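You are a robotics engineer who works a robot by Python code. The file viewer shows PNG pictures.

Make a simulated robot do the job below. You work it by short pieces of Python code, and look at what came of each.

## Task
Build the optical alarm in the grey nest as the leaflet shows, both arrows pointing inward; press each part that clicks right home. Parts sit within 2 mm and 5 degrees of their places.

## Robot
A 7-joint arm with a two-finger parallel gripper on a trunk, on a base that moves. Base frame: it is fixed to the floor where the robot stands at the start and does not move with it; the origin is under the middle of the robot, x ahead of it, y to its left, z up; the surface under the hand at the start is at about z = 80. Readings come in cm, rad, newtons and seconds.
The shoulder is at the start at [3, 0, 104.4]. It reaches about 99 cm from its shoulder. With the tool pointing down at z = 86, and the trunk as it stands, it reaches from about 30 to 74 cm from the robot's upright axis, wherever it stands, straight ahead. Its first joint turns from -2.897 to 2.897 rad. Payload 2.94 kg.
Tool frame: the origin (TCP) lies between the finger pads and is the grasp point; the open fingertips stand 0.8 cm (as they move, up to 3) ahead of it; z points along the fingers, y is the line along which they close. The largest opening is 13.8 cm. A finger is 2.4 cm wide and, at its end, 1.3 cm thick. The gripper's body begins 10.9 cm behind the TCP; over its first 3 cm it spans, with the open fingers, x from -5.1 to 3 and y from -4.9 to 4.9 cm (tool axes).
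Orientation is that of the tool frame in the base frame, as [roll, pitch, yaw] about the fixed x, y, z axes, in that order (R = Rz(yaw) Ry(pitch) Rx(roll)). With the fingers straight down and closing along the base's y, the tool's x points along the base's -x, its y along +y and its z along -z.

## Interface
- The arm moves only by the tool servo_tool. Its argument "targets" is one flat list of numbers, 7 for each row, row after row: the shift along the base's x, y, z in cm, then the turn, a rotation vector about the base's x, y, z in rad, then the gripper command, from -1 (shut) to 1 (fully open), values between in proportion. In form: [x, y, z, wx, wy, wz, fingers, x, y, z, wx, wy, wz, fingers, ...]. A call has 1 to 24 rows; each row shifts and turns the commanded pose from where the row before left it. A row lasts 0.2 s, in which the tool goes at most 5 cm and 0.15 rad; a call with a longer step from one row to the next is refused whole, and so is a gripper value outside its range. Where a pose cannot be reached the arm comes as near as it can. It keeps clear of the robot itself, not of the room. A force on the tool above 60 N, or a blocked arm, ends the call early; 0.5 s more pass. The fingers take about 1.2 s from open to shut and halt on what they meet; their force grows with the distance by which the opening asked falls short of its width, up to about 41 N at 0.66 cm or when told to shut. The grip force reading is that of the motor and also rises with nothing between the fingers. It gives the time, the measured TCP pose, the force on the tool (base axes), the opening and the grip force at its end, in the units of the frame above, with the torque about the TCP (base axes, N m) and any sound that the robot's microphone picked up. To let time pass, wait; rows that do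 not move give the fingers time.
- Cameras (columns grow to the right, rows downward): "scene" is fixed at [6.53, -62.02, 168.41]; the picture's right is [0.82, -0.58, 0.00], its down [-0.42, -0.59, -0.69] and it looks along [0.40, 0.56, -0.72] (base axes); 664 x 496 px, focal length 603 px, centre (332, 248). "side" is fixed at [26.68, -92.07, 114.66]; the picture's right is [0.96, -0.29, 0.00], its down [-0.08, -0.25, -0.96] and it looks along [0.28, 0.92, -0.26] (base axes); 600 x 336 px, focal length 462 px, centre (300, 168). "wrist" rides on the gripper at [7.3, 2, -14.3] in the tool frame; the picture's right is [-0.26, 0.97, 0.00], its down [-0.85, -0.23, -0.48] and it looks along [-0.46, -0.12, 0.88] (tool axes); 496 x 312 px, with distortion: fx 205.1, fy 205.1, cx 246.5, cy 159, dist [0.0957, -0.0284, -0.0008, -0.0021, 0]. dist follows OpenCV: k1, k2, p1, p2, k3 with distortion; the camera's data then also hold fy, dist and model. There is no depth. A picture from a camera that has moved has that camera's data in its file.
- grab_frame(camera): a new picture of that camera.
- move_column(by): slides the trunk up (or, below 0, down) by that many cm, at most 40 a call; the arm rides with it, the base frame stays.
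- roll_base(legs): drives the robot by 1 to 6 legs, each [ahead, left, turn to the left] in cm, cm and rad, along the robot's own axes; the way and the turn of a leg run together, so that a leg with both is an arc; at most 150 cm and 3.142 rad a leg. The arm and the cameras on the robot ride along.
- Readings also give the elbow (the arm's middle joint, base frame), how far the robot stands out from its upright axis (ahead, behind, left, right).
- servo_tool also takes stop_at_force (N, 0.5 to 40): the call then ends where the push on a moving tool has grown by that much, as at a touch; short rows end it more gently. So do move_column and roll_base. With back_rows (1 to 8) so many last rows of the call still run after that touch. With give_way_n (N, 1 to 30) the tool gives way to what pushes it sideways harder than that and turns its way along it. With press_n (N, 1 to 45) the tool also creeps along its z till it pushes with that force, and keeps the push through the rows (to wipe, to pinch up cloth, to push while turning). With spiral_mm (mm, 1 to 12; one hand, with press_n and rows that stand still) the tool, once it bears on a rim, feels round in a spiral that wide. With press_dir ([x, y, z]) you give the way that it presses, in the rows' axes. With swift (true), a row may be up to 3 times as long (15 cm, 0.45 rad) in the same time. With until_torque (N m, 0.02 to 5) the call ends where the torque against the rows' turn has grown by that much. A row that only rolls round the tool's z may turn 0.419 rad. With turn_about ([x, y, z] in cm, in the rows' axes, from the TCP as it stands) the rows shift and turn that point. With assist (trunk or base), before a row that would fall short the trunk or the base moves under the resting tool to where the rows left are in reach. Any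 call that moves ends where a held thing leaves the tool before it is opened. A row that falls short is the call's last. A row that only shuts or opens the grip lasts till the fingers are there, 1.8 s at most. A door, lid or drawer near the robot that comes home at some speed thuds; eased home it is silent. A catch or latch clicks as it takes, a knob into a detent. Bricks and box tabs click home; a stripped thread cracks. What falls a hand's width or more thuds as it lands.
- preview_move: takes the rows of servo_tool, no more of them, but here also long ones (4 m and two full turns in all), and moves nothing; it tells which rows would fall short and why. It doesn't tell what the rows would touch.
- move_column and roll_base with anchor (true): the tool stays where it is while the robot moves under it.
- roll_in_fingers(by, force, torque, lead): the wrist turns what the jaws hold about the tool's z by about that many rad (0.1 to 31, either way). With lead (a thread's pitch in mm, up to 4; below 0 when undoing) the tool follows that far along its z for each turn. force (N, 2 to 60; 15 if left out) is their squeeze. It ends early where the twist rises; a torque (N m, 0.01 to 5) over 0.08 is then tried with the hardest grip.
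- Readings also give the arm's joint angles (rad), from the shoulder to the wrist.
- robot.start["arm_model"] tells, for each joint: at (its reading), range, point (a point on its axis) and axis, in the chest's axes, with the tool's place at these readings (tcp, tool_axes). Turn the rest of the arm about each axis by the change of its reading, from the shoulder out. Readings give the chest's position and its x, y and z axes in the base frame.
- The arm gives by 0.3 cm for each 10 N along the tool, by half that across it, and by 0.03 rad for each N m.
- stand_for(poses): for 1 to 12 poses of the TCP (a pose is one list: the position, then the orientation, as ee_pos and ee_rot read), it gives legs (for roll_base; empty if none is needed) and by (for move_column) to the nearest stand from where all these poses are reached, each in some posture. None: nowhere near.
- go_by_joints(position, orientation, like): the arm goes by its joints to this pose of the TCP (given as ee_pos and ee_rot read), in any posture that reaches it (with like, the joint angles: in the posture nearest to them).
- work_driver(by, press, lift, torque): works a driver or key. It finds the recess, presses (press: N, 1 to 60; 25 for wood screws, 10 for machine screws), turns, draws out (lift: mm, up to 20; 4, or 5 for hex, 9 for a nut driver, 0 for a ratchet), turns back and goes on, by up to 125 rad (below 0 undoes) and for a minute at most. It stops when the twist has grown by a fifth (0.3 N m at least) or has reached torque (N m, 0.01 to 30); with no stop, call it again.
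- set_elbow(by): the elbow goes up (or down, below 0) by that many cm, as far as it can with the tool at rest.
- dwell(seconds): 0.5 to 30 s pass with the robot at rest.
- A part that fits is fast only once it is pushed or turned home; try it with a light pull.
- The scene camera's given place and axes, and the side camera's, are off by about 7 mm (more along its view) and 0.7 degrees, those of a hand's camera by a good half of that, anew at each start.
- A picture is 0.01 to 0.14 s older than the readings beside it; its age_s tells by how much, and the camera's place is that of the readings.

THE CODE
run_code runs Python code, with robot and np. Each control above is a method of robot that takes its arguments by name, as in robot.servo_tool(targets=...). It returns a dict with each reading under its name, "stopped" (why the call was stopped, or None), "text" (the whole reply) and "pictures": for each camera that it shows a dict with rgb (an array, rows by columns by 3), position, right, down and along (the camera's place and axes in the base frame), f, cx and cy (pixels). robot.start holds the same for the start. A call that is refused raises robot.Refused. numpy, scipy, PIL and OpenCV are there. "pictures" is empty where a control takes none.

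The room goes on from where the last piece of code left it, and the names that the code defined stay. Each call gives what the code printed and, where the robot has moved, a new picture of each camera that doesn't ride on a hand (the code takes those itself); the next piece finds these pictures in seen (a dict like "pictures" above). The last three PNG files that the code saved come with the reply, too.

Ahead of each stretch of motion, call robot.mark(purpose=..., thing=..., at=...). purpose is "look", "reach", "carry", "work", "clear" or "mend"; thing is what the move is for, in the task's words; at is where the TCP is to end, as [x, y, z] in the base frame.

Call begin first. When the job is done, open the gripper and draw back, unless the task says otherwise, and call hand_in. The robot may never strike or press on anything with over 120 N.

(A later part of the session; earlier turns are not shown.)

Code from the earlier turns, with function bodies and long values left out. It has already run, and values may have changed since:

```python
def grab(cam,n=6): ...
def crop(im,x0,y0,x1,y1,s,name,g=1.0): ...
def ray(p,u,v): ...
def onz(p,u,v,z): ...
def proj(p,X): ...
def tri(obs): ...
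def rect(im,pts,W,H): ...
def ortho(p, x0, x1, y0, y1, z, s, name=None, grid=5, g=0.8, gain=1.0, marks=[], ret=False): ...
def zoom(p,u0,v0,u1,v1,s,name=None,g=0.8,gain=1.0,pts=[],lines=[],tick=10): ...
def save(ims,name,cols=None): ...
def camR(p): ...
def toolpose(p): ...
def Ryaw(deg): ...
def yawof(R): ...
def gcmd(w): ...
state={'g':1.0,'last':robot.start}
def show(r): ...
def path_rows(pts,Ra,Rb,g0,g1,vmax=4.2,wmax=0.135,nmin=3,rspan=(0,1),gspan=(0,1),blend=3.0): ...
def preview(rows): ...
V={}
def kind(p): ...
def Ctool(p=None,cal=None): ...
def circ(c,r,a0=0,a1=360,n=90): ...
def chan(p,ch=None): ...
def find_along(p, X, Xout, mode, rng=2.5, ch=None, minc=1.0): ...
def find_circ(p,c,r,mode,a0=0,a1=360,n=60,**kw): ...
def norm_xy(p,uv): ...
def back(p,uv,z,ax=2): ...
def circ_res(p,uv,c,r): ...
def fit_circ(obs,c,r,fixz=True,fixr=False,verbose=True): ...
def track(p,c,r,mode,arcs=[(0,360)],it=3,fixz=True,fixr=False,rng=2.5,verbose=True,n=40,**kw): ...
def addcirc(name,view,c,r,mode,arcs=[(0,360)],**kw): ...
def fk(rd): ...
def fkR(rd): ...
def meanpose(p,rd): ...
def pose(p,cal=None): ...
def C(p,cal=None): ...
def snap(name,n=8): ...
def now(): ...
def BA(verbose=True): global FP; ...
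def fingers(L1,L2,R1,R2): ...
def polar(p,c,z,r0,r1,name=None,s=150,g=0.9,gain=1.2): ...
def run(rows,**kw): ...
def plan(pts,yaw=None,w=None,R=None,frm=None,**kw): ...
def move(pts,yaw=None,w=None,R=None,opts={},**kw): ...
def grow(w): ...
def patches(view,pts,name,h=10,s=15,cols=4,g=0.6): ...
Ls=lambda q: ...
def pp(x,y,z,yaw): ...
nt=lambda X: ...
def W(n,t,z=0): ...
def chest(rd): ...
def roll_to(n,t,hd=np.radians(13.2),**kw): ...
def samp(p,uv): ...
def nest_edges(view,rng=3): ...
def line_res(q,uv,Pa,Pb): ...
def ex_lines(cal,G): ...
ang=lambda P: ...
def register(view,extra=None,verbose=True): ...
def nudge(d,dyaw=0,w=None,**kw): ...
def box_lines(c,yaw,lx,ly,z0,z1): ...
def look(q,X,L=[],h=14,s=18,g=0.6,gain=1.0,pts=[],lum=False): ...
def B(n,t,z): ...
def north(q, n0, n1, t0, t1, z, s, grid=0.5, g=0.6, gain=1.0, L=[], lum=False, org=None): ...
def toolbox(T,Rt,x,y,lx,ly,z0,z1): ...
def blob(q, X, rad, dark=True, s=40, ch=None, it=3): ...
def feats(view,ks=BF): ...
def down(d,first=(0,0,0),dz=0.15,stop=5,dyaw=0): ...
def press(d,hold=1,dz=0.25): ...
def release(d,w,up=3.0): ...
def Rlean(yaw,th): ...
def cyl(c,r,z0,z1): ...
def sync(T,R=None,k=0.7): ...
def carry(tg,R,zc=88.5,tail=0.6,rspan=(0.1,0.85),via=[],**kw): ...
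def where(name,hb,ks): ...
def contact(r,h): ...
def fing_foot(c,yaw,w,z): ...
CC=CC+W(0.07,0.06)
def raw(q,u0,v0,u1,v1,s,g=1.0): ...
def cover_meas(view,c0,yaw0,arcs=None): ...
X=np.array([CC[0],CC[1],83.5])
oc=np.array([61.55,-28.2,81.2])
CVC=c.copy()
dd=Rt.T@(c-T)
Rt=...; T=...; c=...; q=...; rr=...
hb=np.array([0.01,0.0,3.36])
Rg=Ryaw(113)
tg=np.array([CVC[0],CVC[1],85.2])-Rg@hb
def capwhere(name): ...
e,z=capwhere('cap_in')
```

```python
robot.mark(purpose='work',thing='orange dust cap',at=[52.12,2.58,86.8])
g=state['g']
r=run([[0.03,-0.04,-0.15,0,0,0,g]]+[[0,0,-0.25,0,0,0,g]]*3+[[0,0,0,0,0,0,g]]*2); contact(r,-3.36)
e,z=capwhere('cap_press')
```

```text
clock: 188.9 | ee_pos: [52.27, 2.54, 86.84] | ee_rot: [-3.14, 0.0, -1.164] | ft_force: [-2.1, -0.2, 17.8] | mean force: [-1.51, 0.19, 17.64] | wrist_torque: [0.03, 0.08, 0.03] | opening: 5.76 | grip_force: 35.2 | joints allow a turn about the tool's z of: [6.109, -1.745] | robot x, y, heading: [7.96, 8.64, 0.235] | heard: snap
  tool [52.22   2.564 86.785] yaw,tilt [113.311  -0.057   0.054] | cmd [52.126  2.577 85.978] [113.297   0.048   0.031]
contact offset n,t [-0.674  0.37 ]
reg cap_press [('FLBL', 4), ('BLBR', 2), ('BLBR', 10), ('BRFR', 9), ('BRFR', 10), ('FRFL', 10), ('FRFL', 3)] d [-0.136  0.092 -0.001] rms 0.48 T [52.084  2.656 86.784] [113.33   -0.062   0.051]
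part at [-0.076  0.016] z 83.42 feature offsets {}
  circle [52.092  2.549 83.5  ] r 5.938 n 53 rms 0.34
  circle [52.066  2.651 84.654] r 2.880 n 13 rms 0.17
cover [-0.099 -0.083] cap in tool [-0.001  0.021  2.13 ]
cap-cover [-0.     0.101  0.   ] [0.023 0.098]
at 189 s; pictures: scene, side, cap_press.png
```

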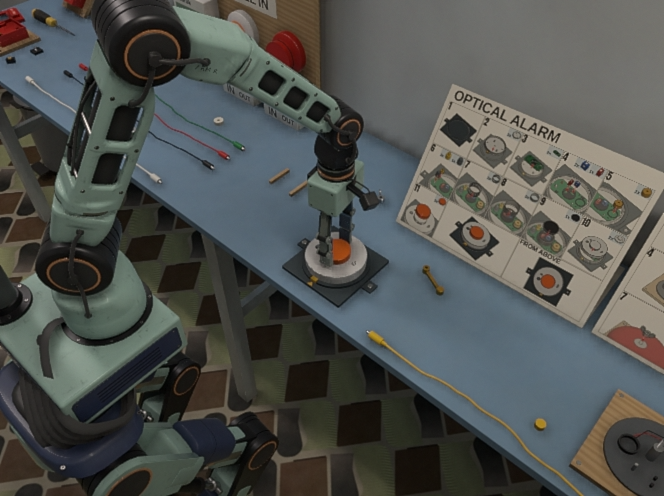

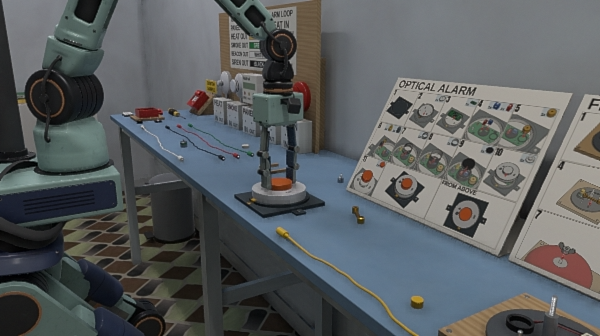

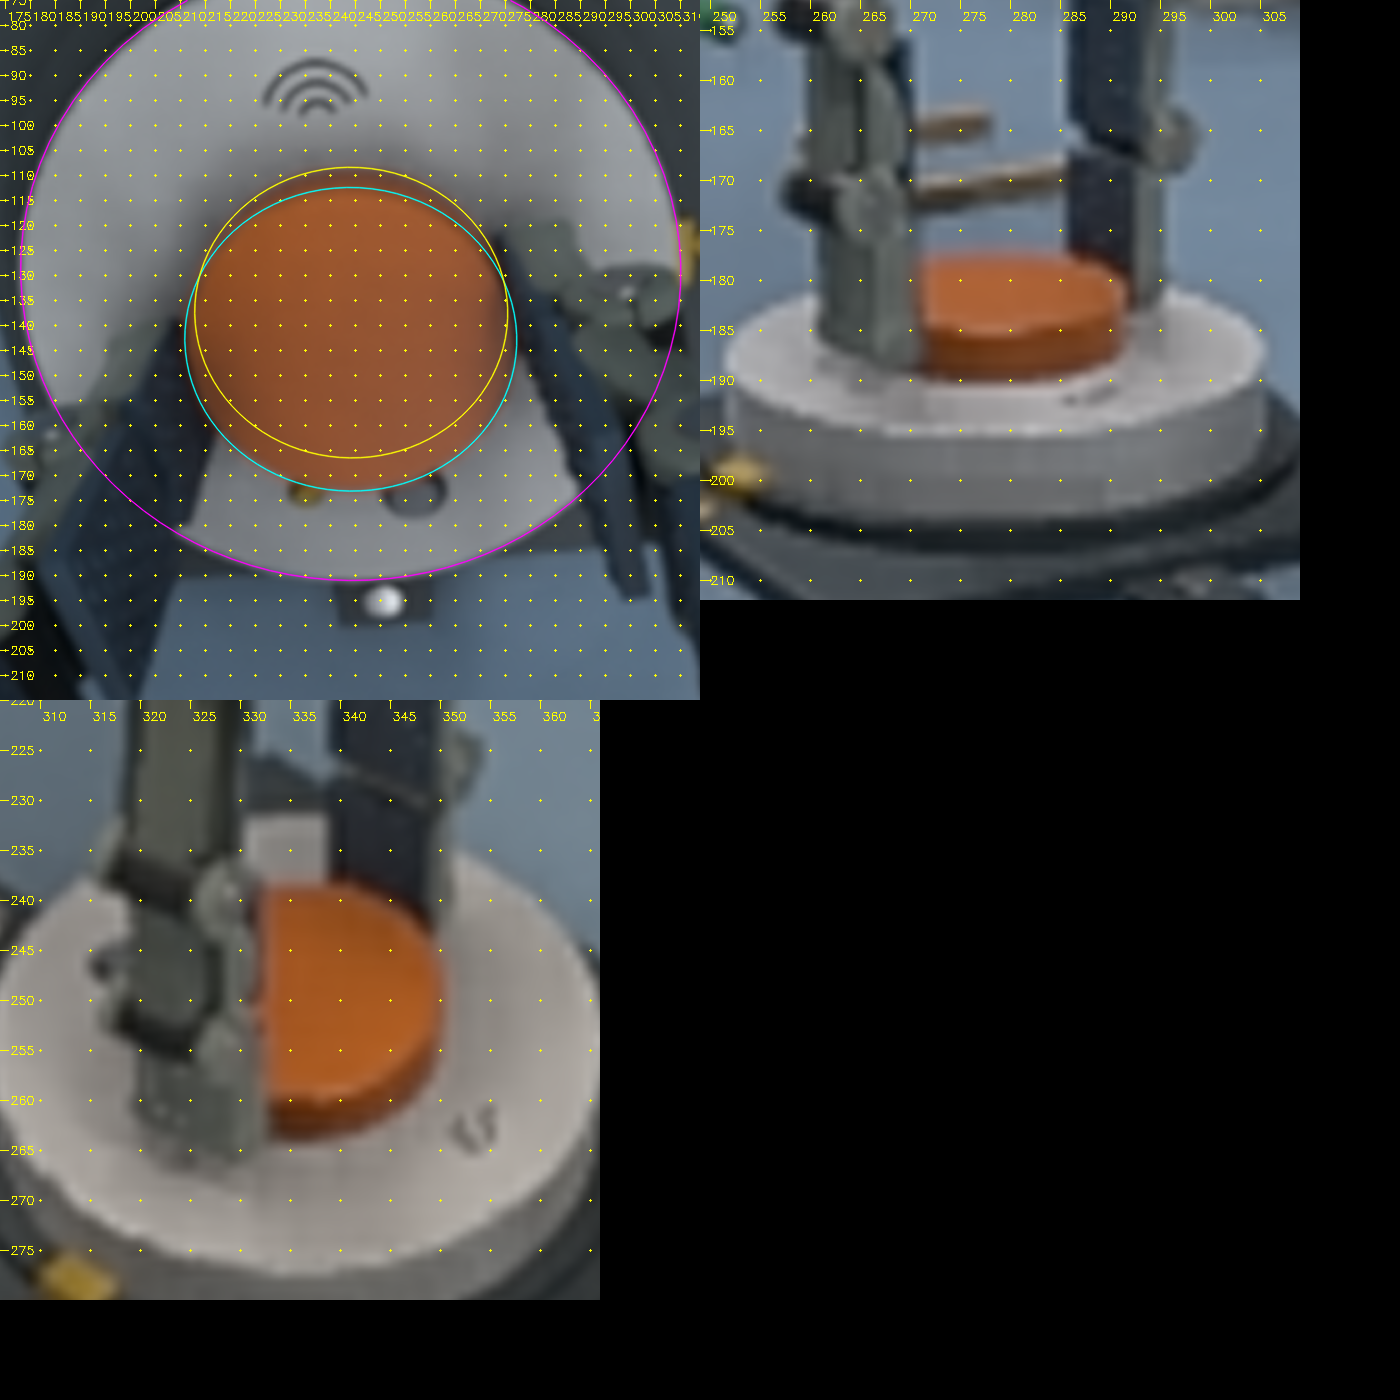

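```python
robot.mark(purpose='clear',thing='orange dust cap',at=[52.16,2.6,98.8])
g=state['g']; go=gcmd(7.4)
ups=[0.8,1.8,2.6,2.8,2.2,1.3,0.5]; gs=[go,go]+list(np.linspace(go,1,6)[1:])
rows=[[0.04,0.01,0.8,0,0,0,g],[0,0,0,0,0,0,go]]+[[0,0,u,0,0,0,k] for u,k in zip(ups,gs)]
r=run(rows)
p=snap('final'); register('final'); q=C('final')
cc,rr,uv=track(q,[CVC[0],CVC[1],83.46],5.95,'down',arcs=[(113-110,113+90)],n=90); print('cover',nt(cc-CC))
ct,rt,_=track(q,[CVC[0],CVC[1],84.68],2.88,'up',arcs=[(113-100,113+75)],n=90); print('cap',nt(ct-CC))
qs=C(grab('side',10)); qc=C(grab('scene',10))
save([north(q,-10,10,-10,10,83.46,32,grid=5,g=0.8),look(qs,X,[],h=40,s=8,g=0.8),look(qc,X,[],h=64,s=5,g=0.8)],'final.png',3)
a=V['scene']['f32'] if 'f32' in V['scene'] else V['scene']['rgb']
save([np.clip(a,0,255).astype(np.uint8),np.clip(qc['f32'],0,255).astype(np.uint8)],'compare.png')
```

```text
clock: 191.3 | ee_pos: [52.27, 2.74, 98.88] | ee_rot: [-3.141, 0.006, -1.165] | ft_force: [-0.3, 0.3, 0.4] | wrist_torque: [0.03, 0.01, 0.0] | opening: 13.83 | grip_force: 0.0 | joints allow a turn about the tool's z of: [5.236, -1.047] | robot x, y, heading: [7.96, 8.65, 0.235]
  tool [52.172  2.714 98.858] yaw,tilt [113.251   0.093   0.371] | cmd [52.166  2.587 98.778] [113.297   0.048   0.031]
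reg final [('FLBL', 10), ('FLBL', 9), ('BLBR', 10), ('BLBR', 10), ('BRFR', 9), ('BRFR', 10), ('FRFL', 10), ('FRFL', 10)] d [-0.091  0.004 -0.213] rms 0.33 T [52.081  2.719 98.646] [113.289   0.101   0.375]
  circle [52.107  2.624 83.46 ] r 5.961 n 50 rms 0.08
cover [-0.067 -0.013]
  circle [52.103  2.604 84.68 ] r 2.896 n 39 rms 0.39
cap [-0.076 -0.032]
at 191 s; pictures: scene, side, final.png, compare.png
```

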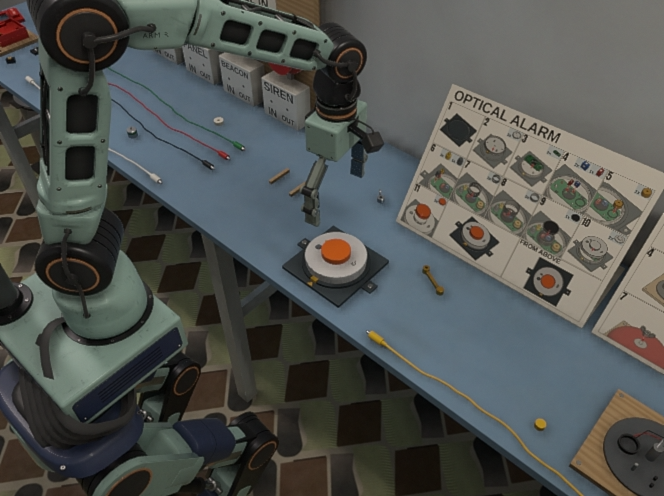

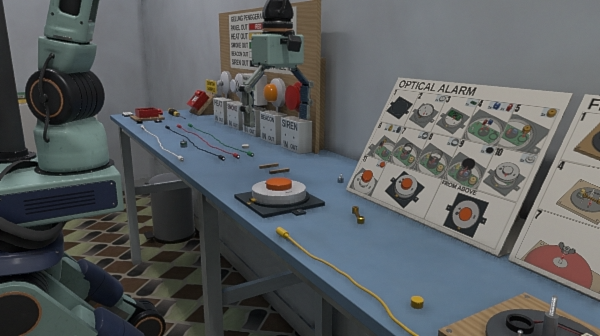

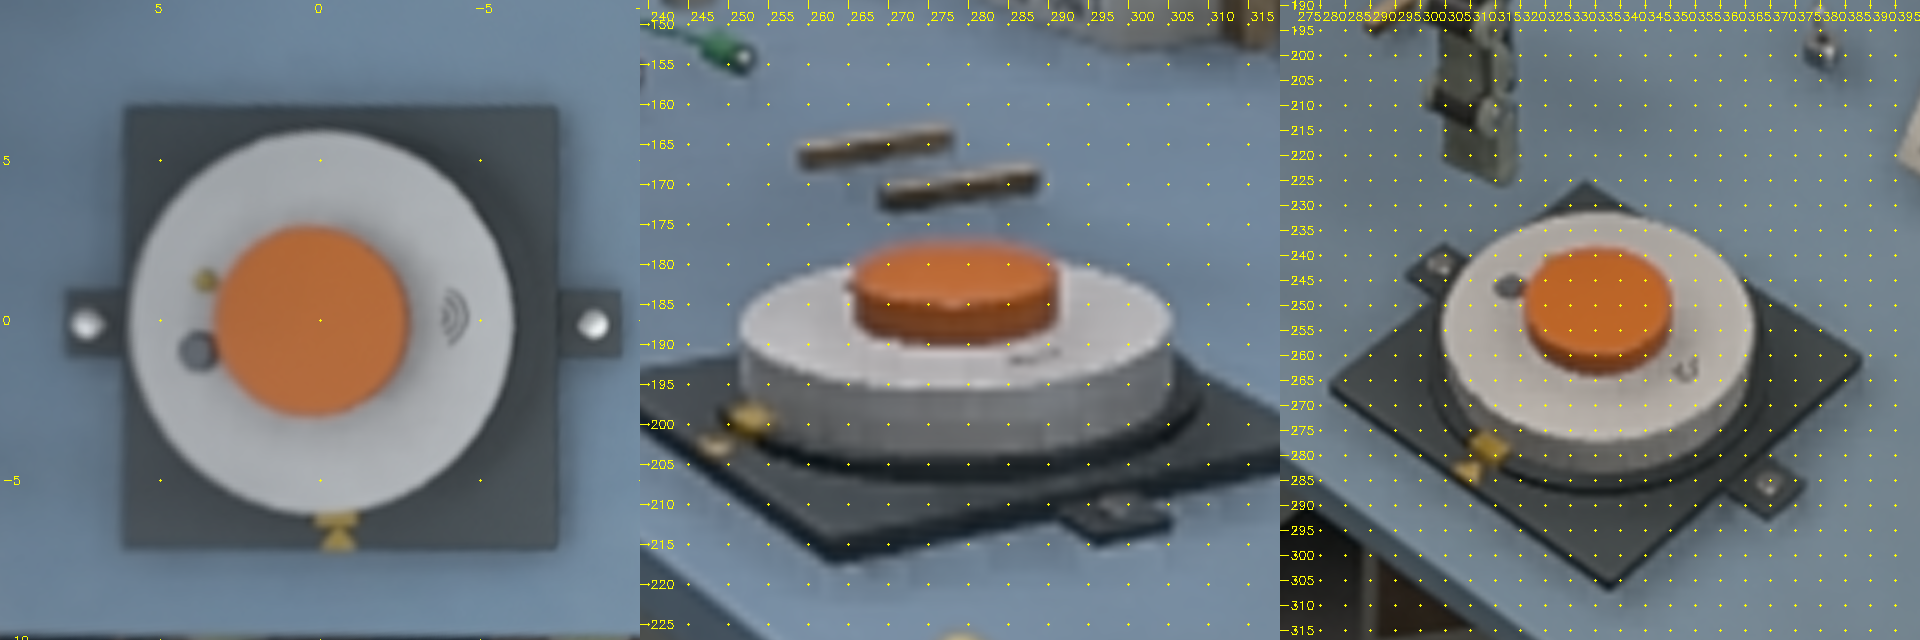

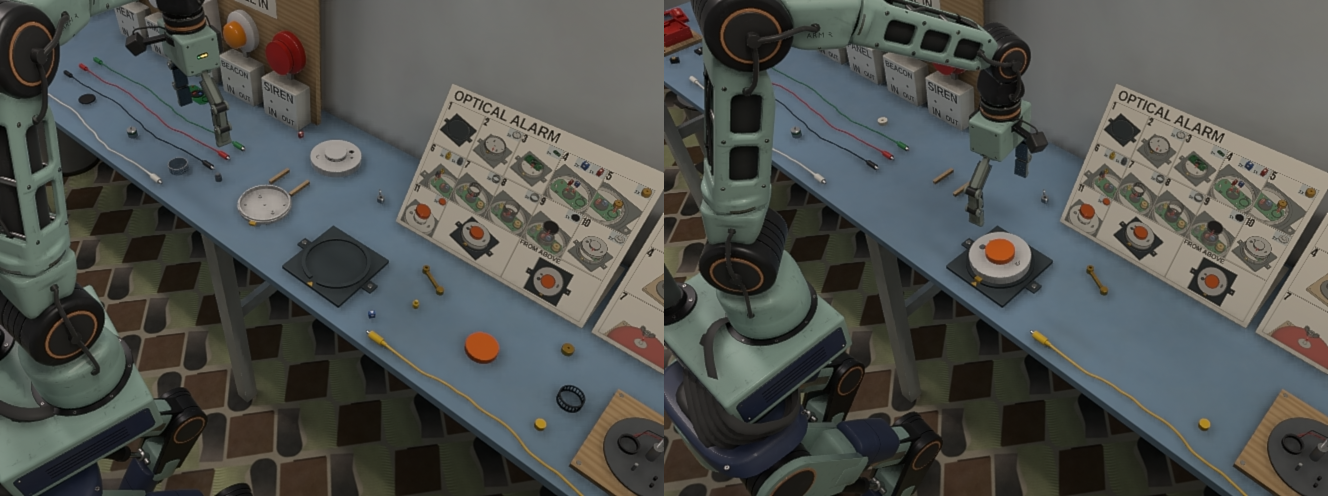

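Request:
hand_in()

```text
Handed in.
```

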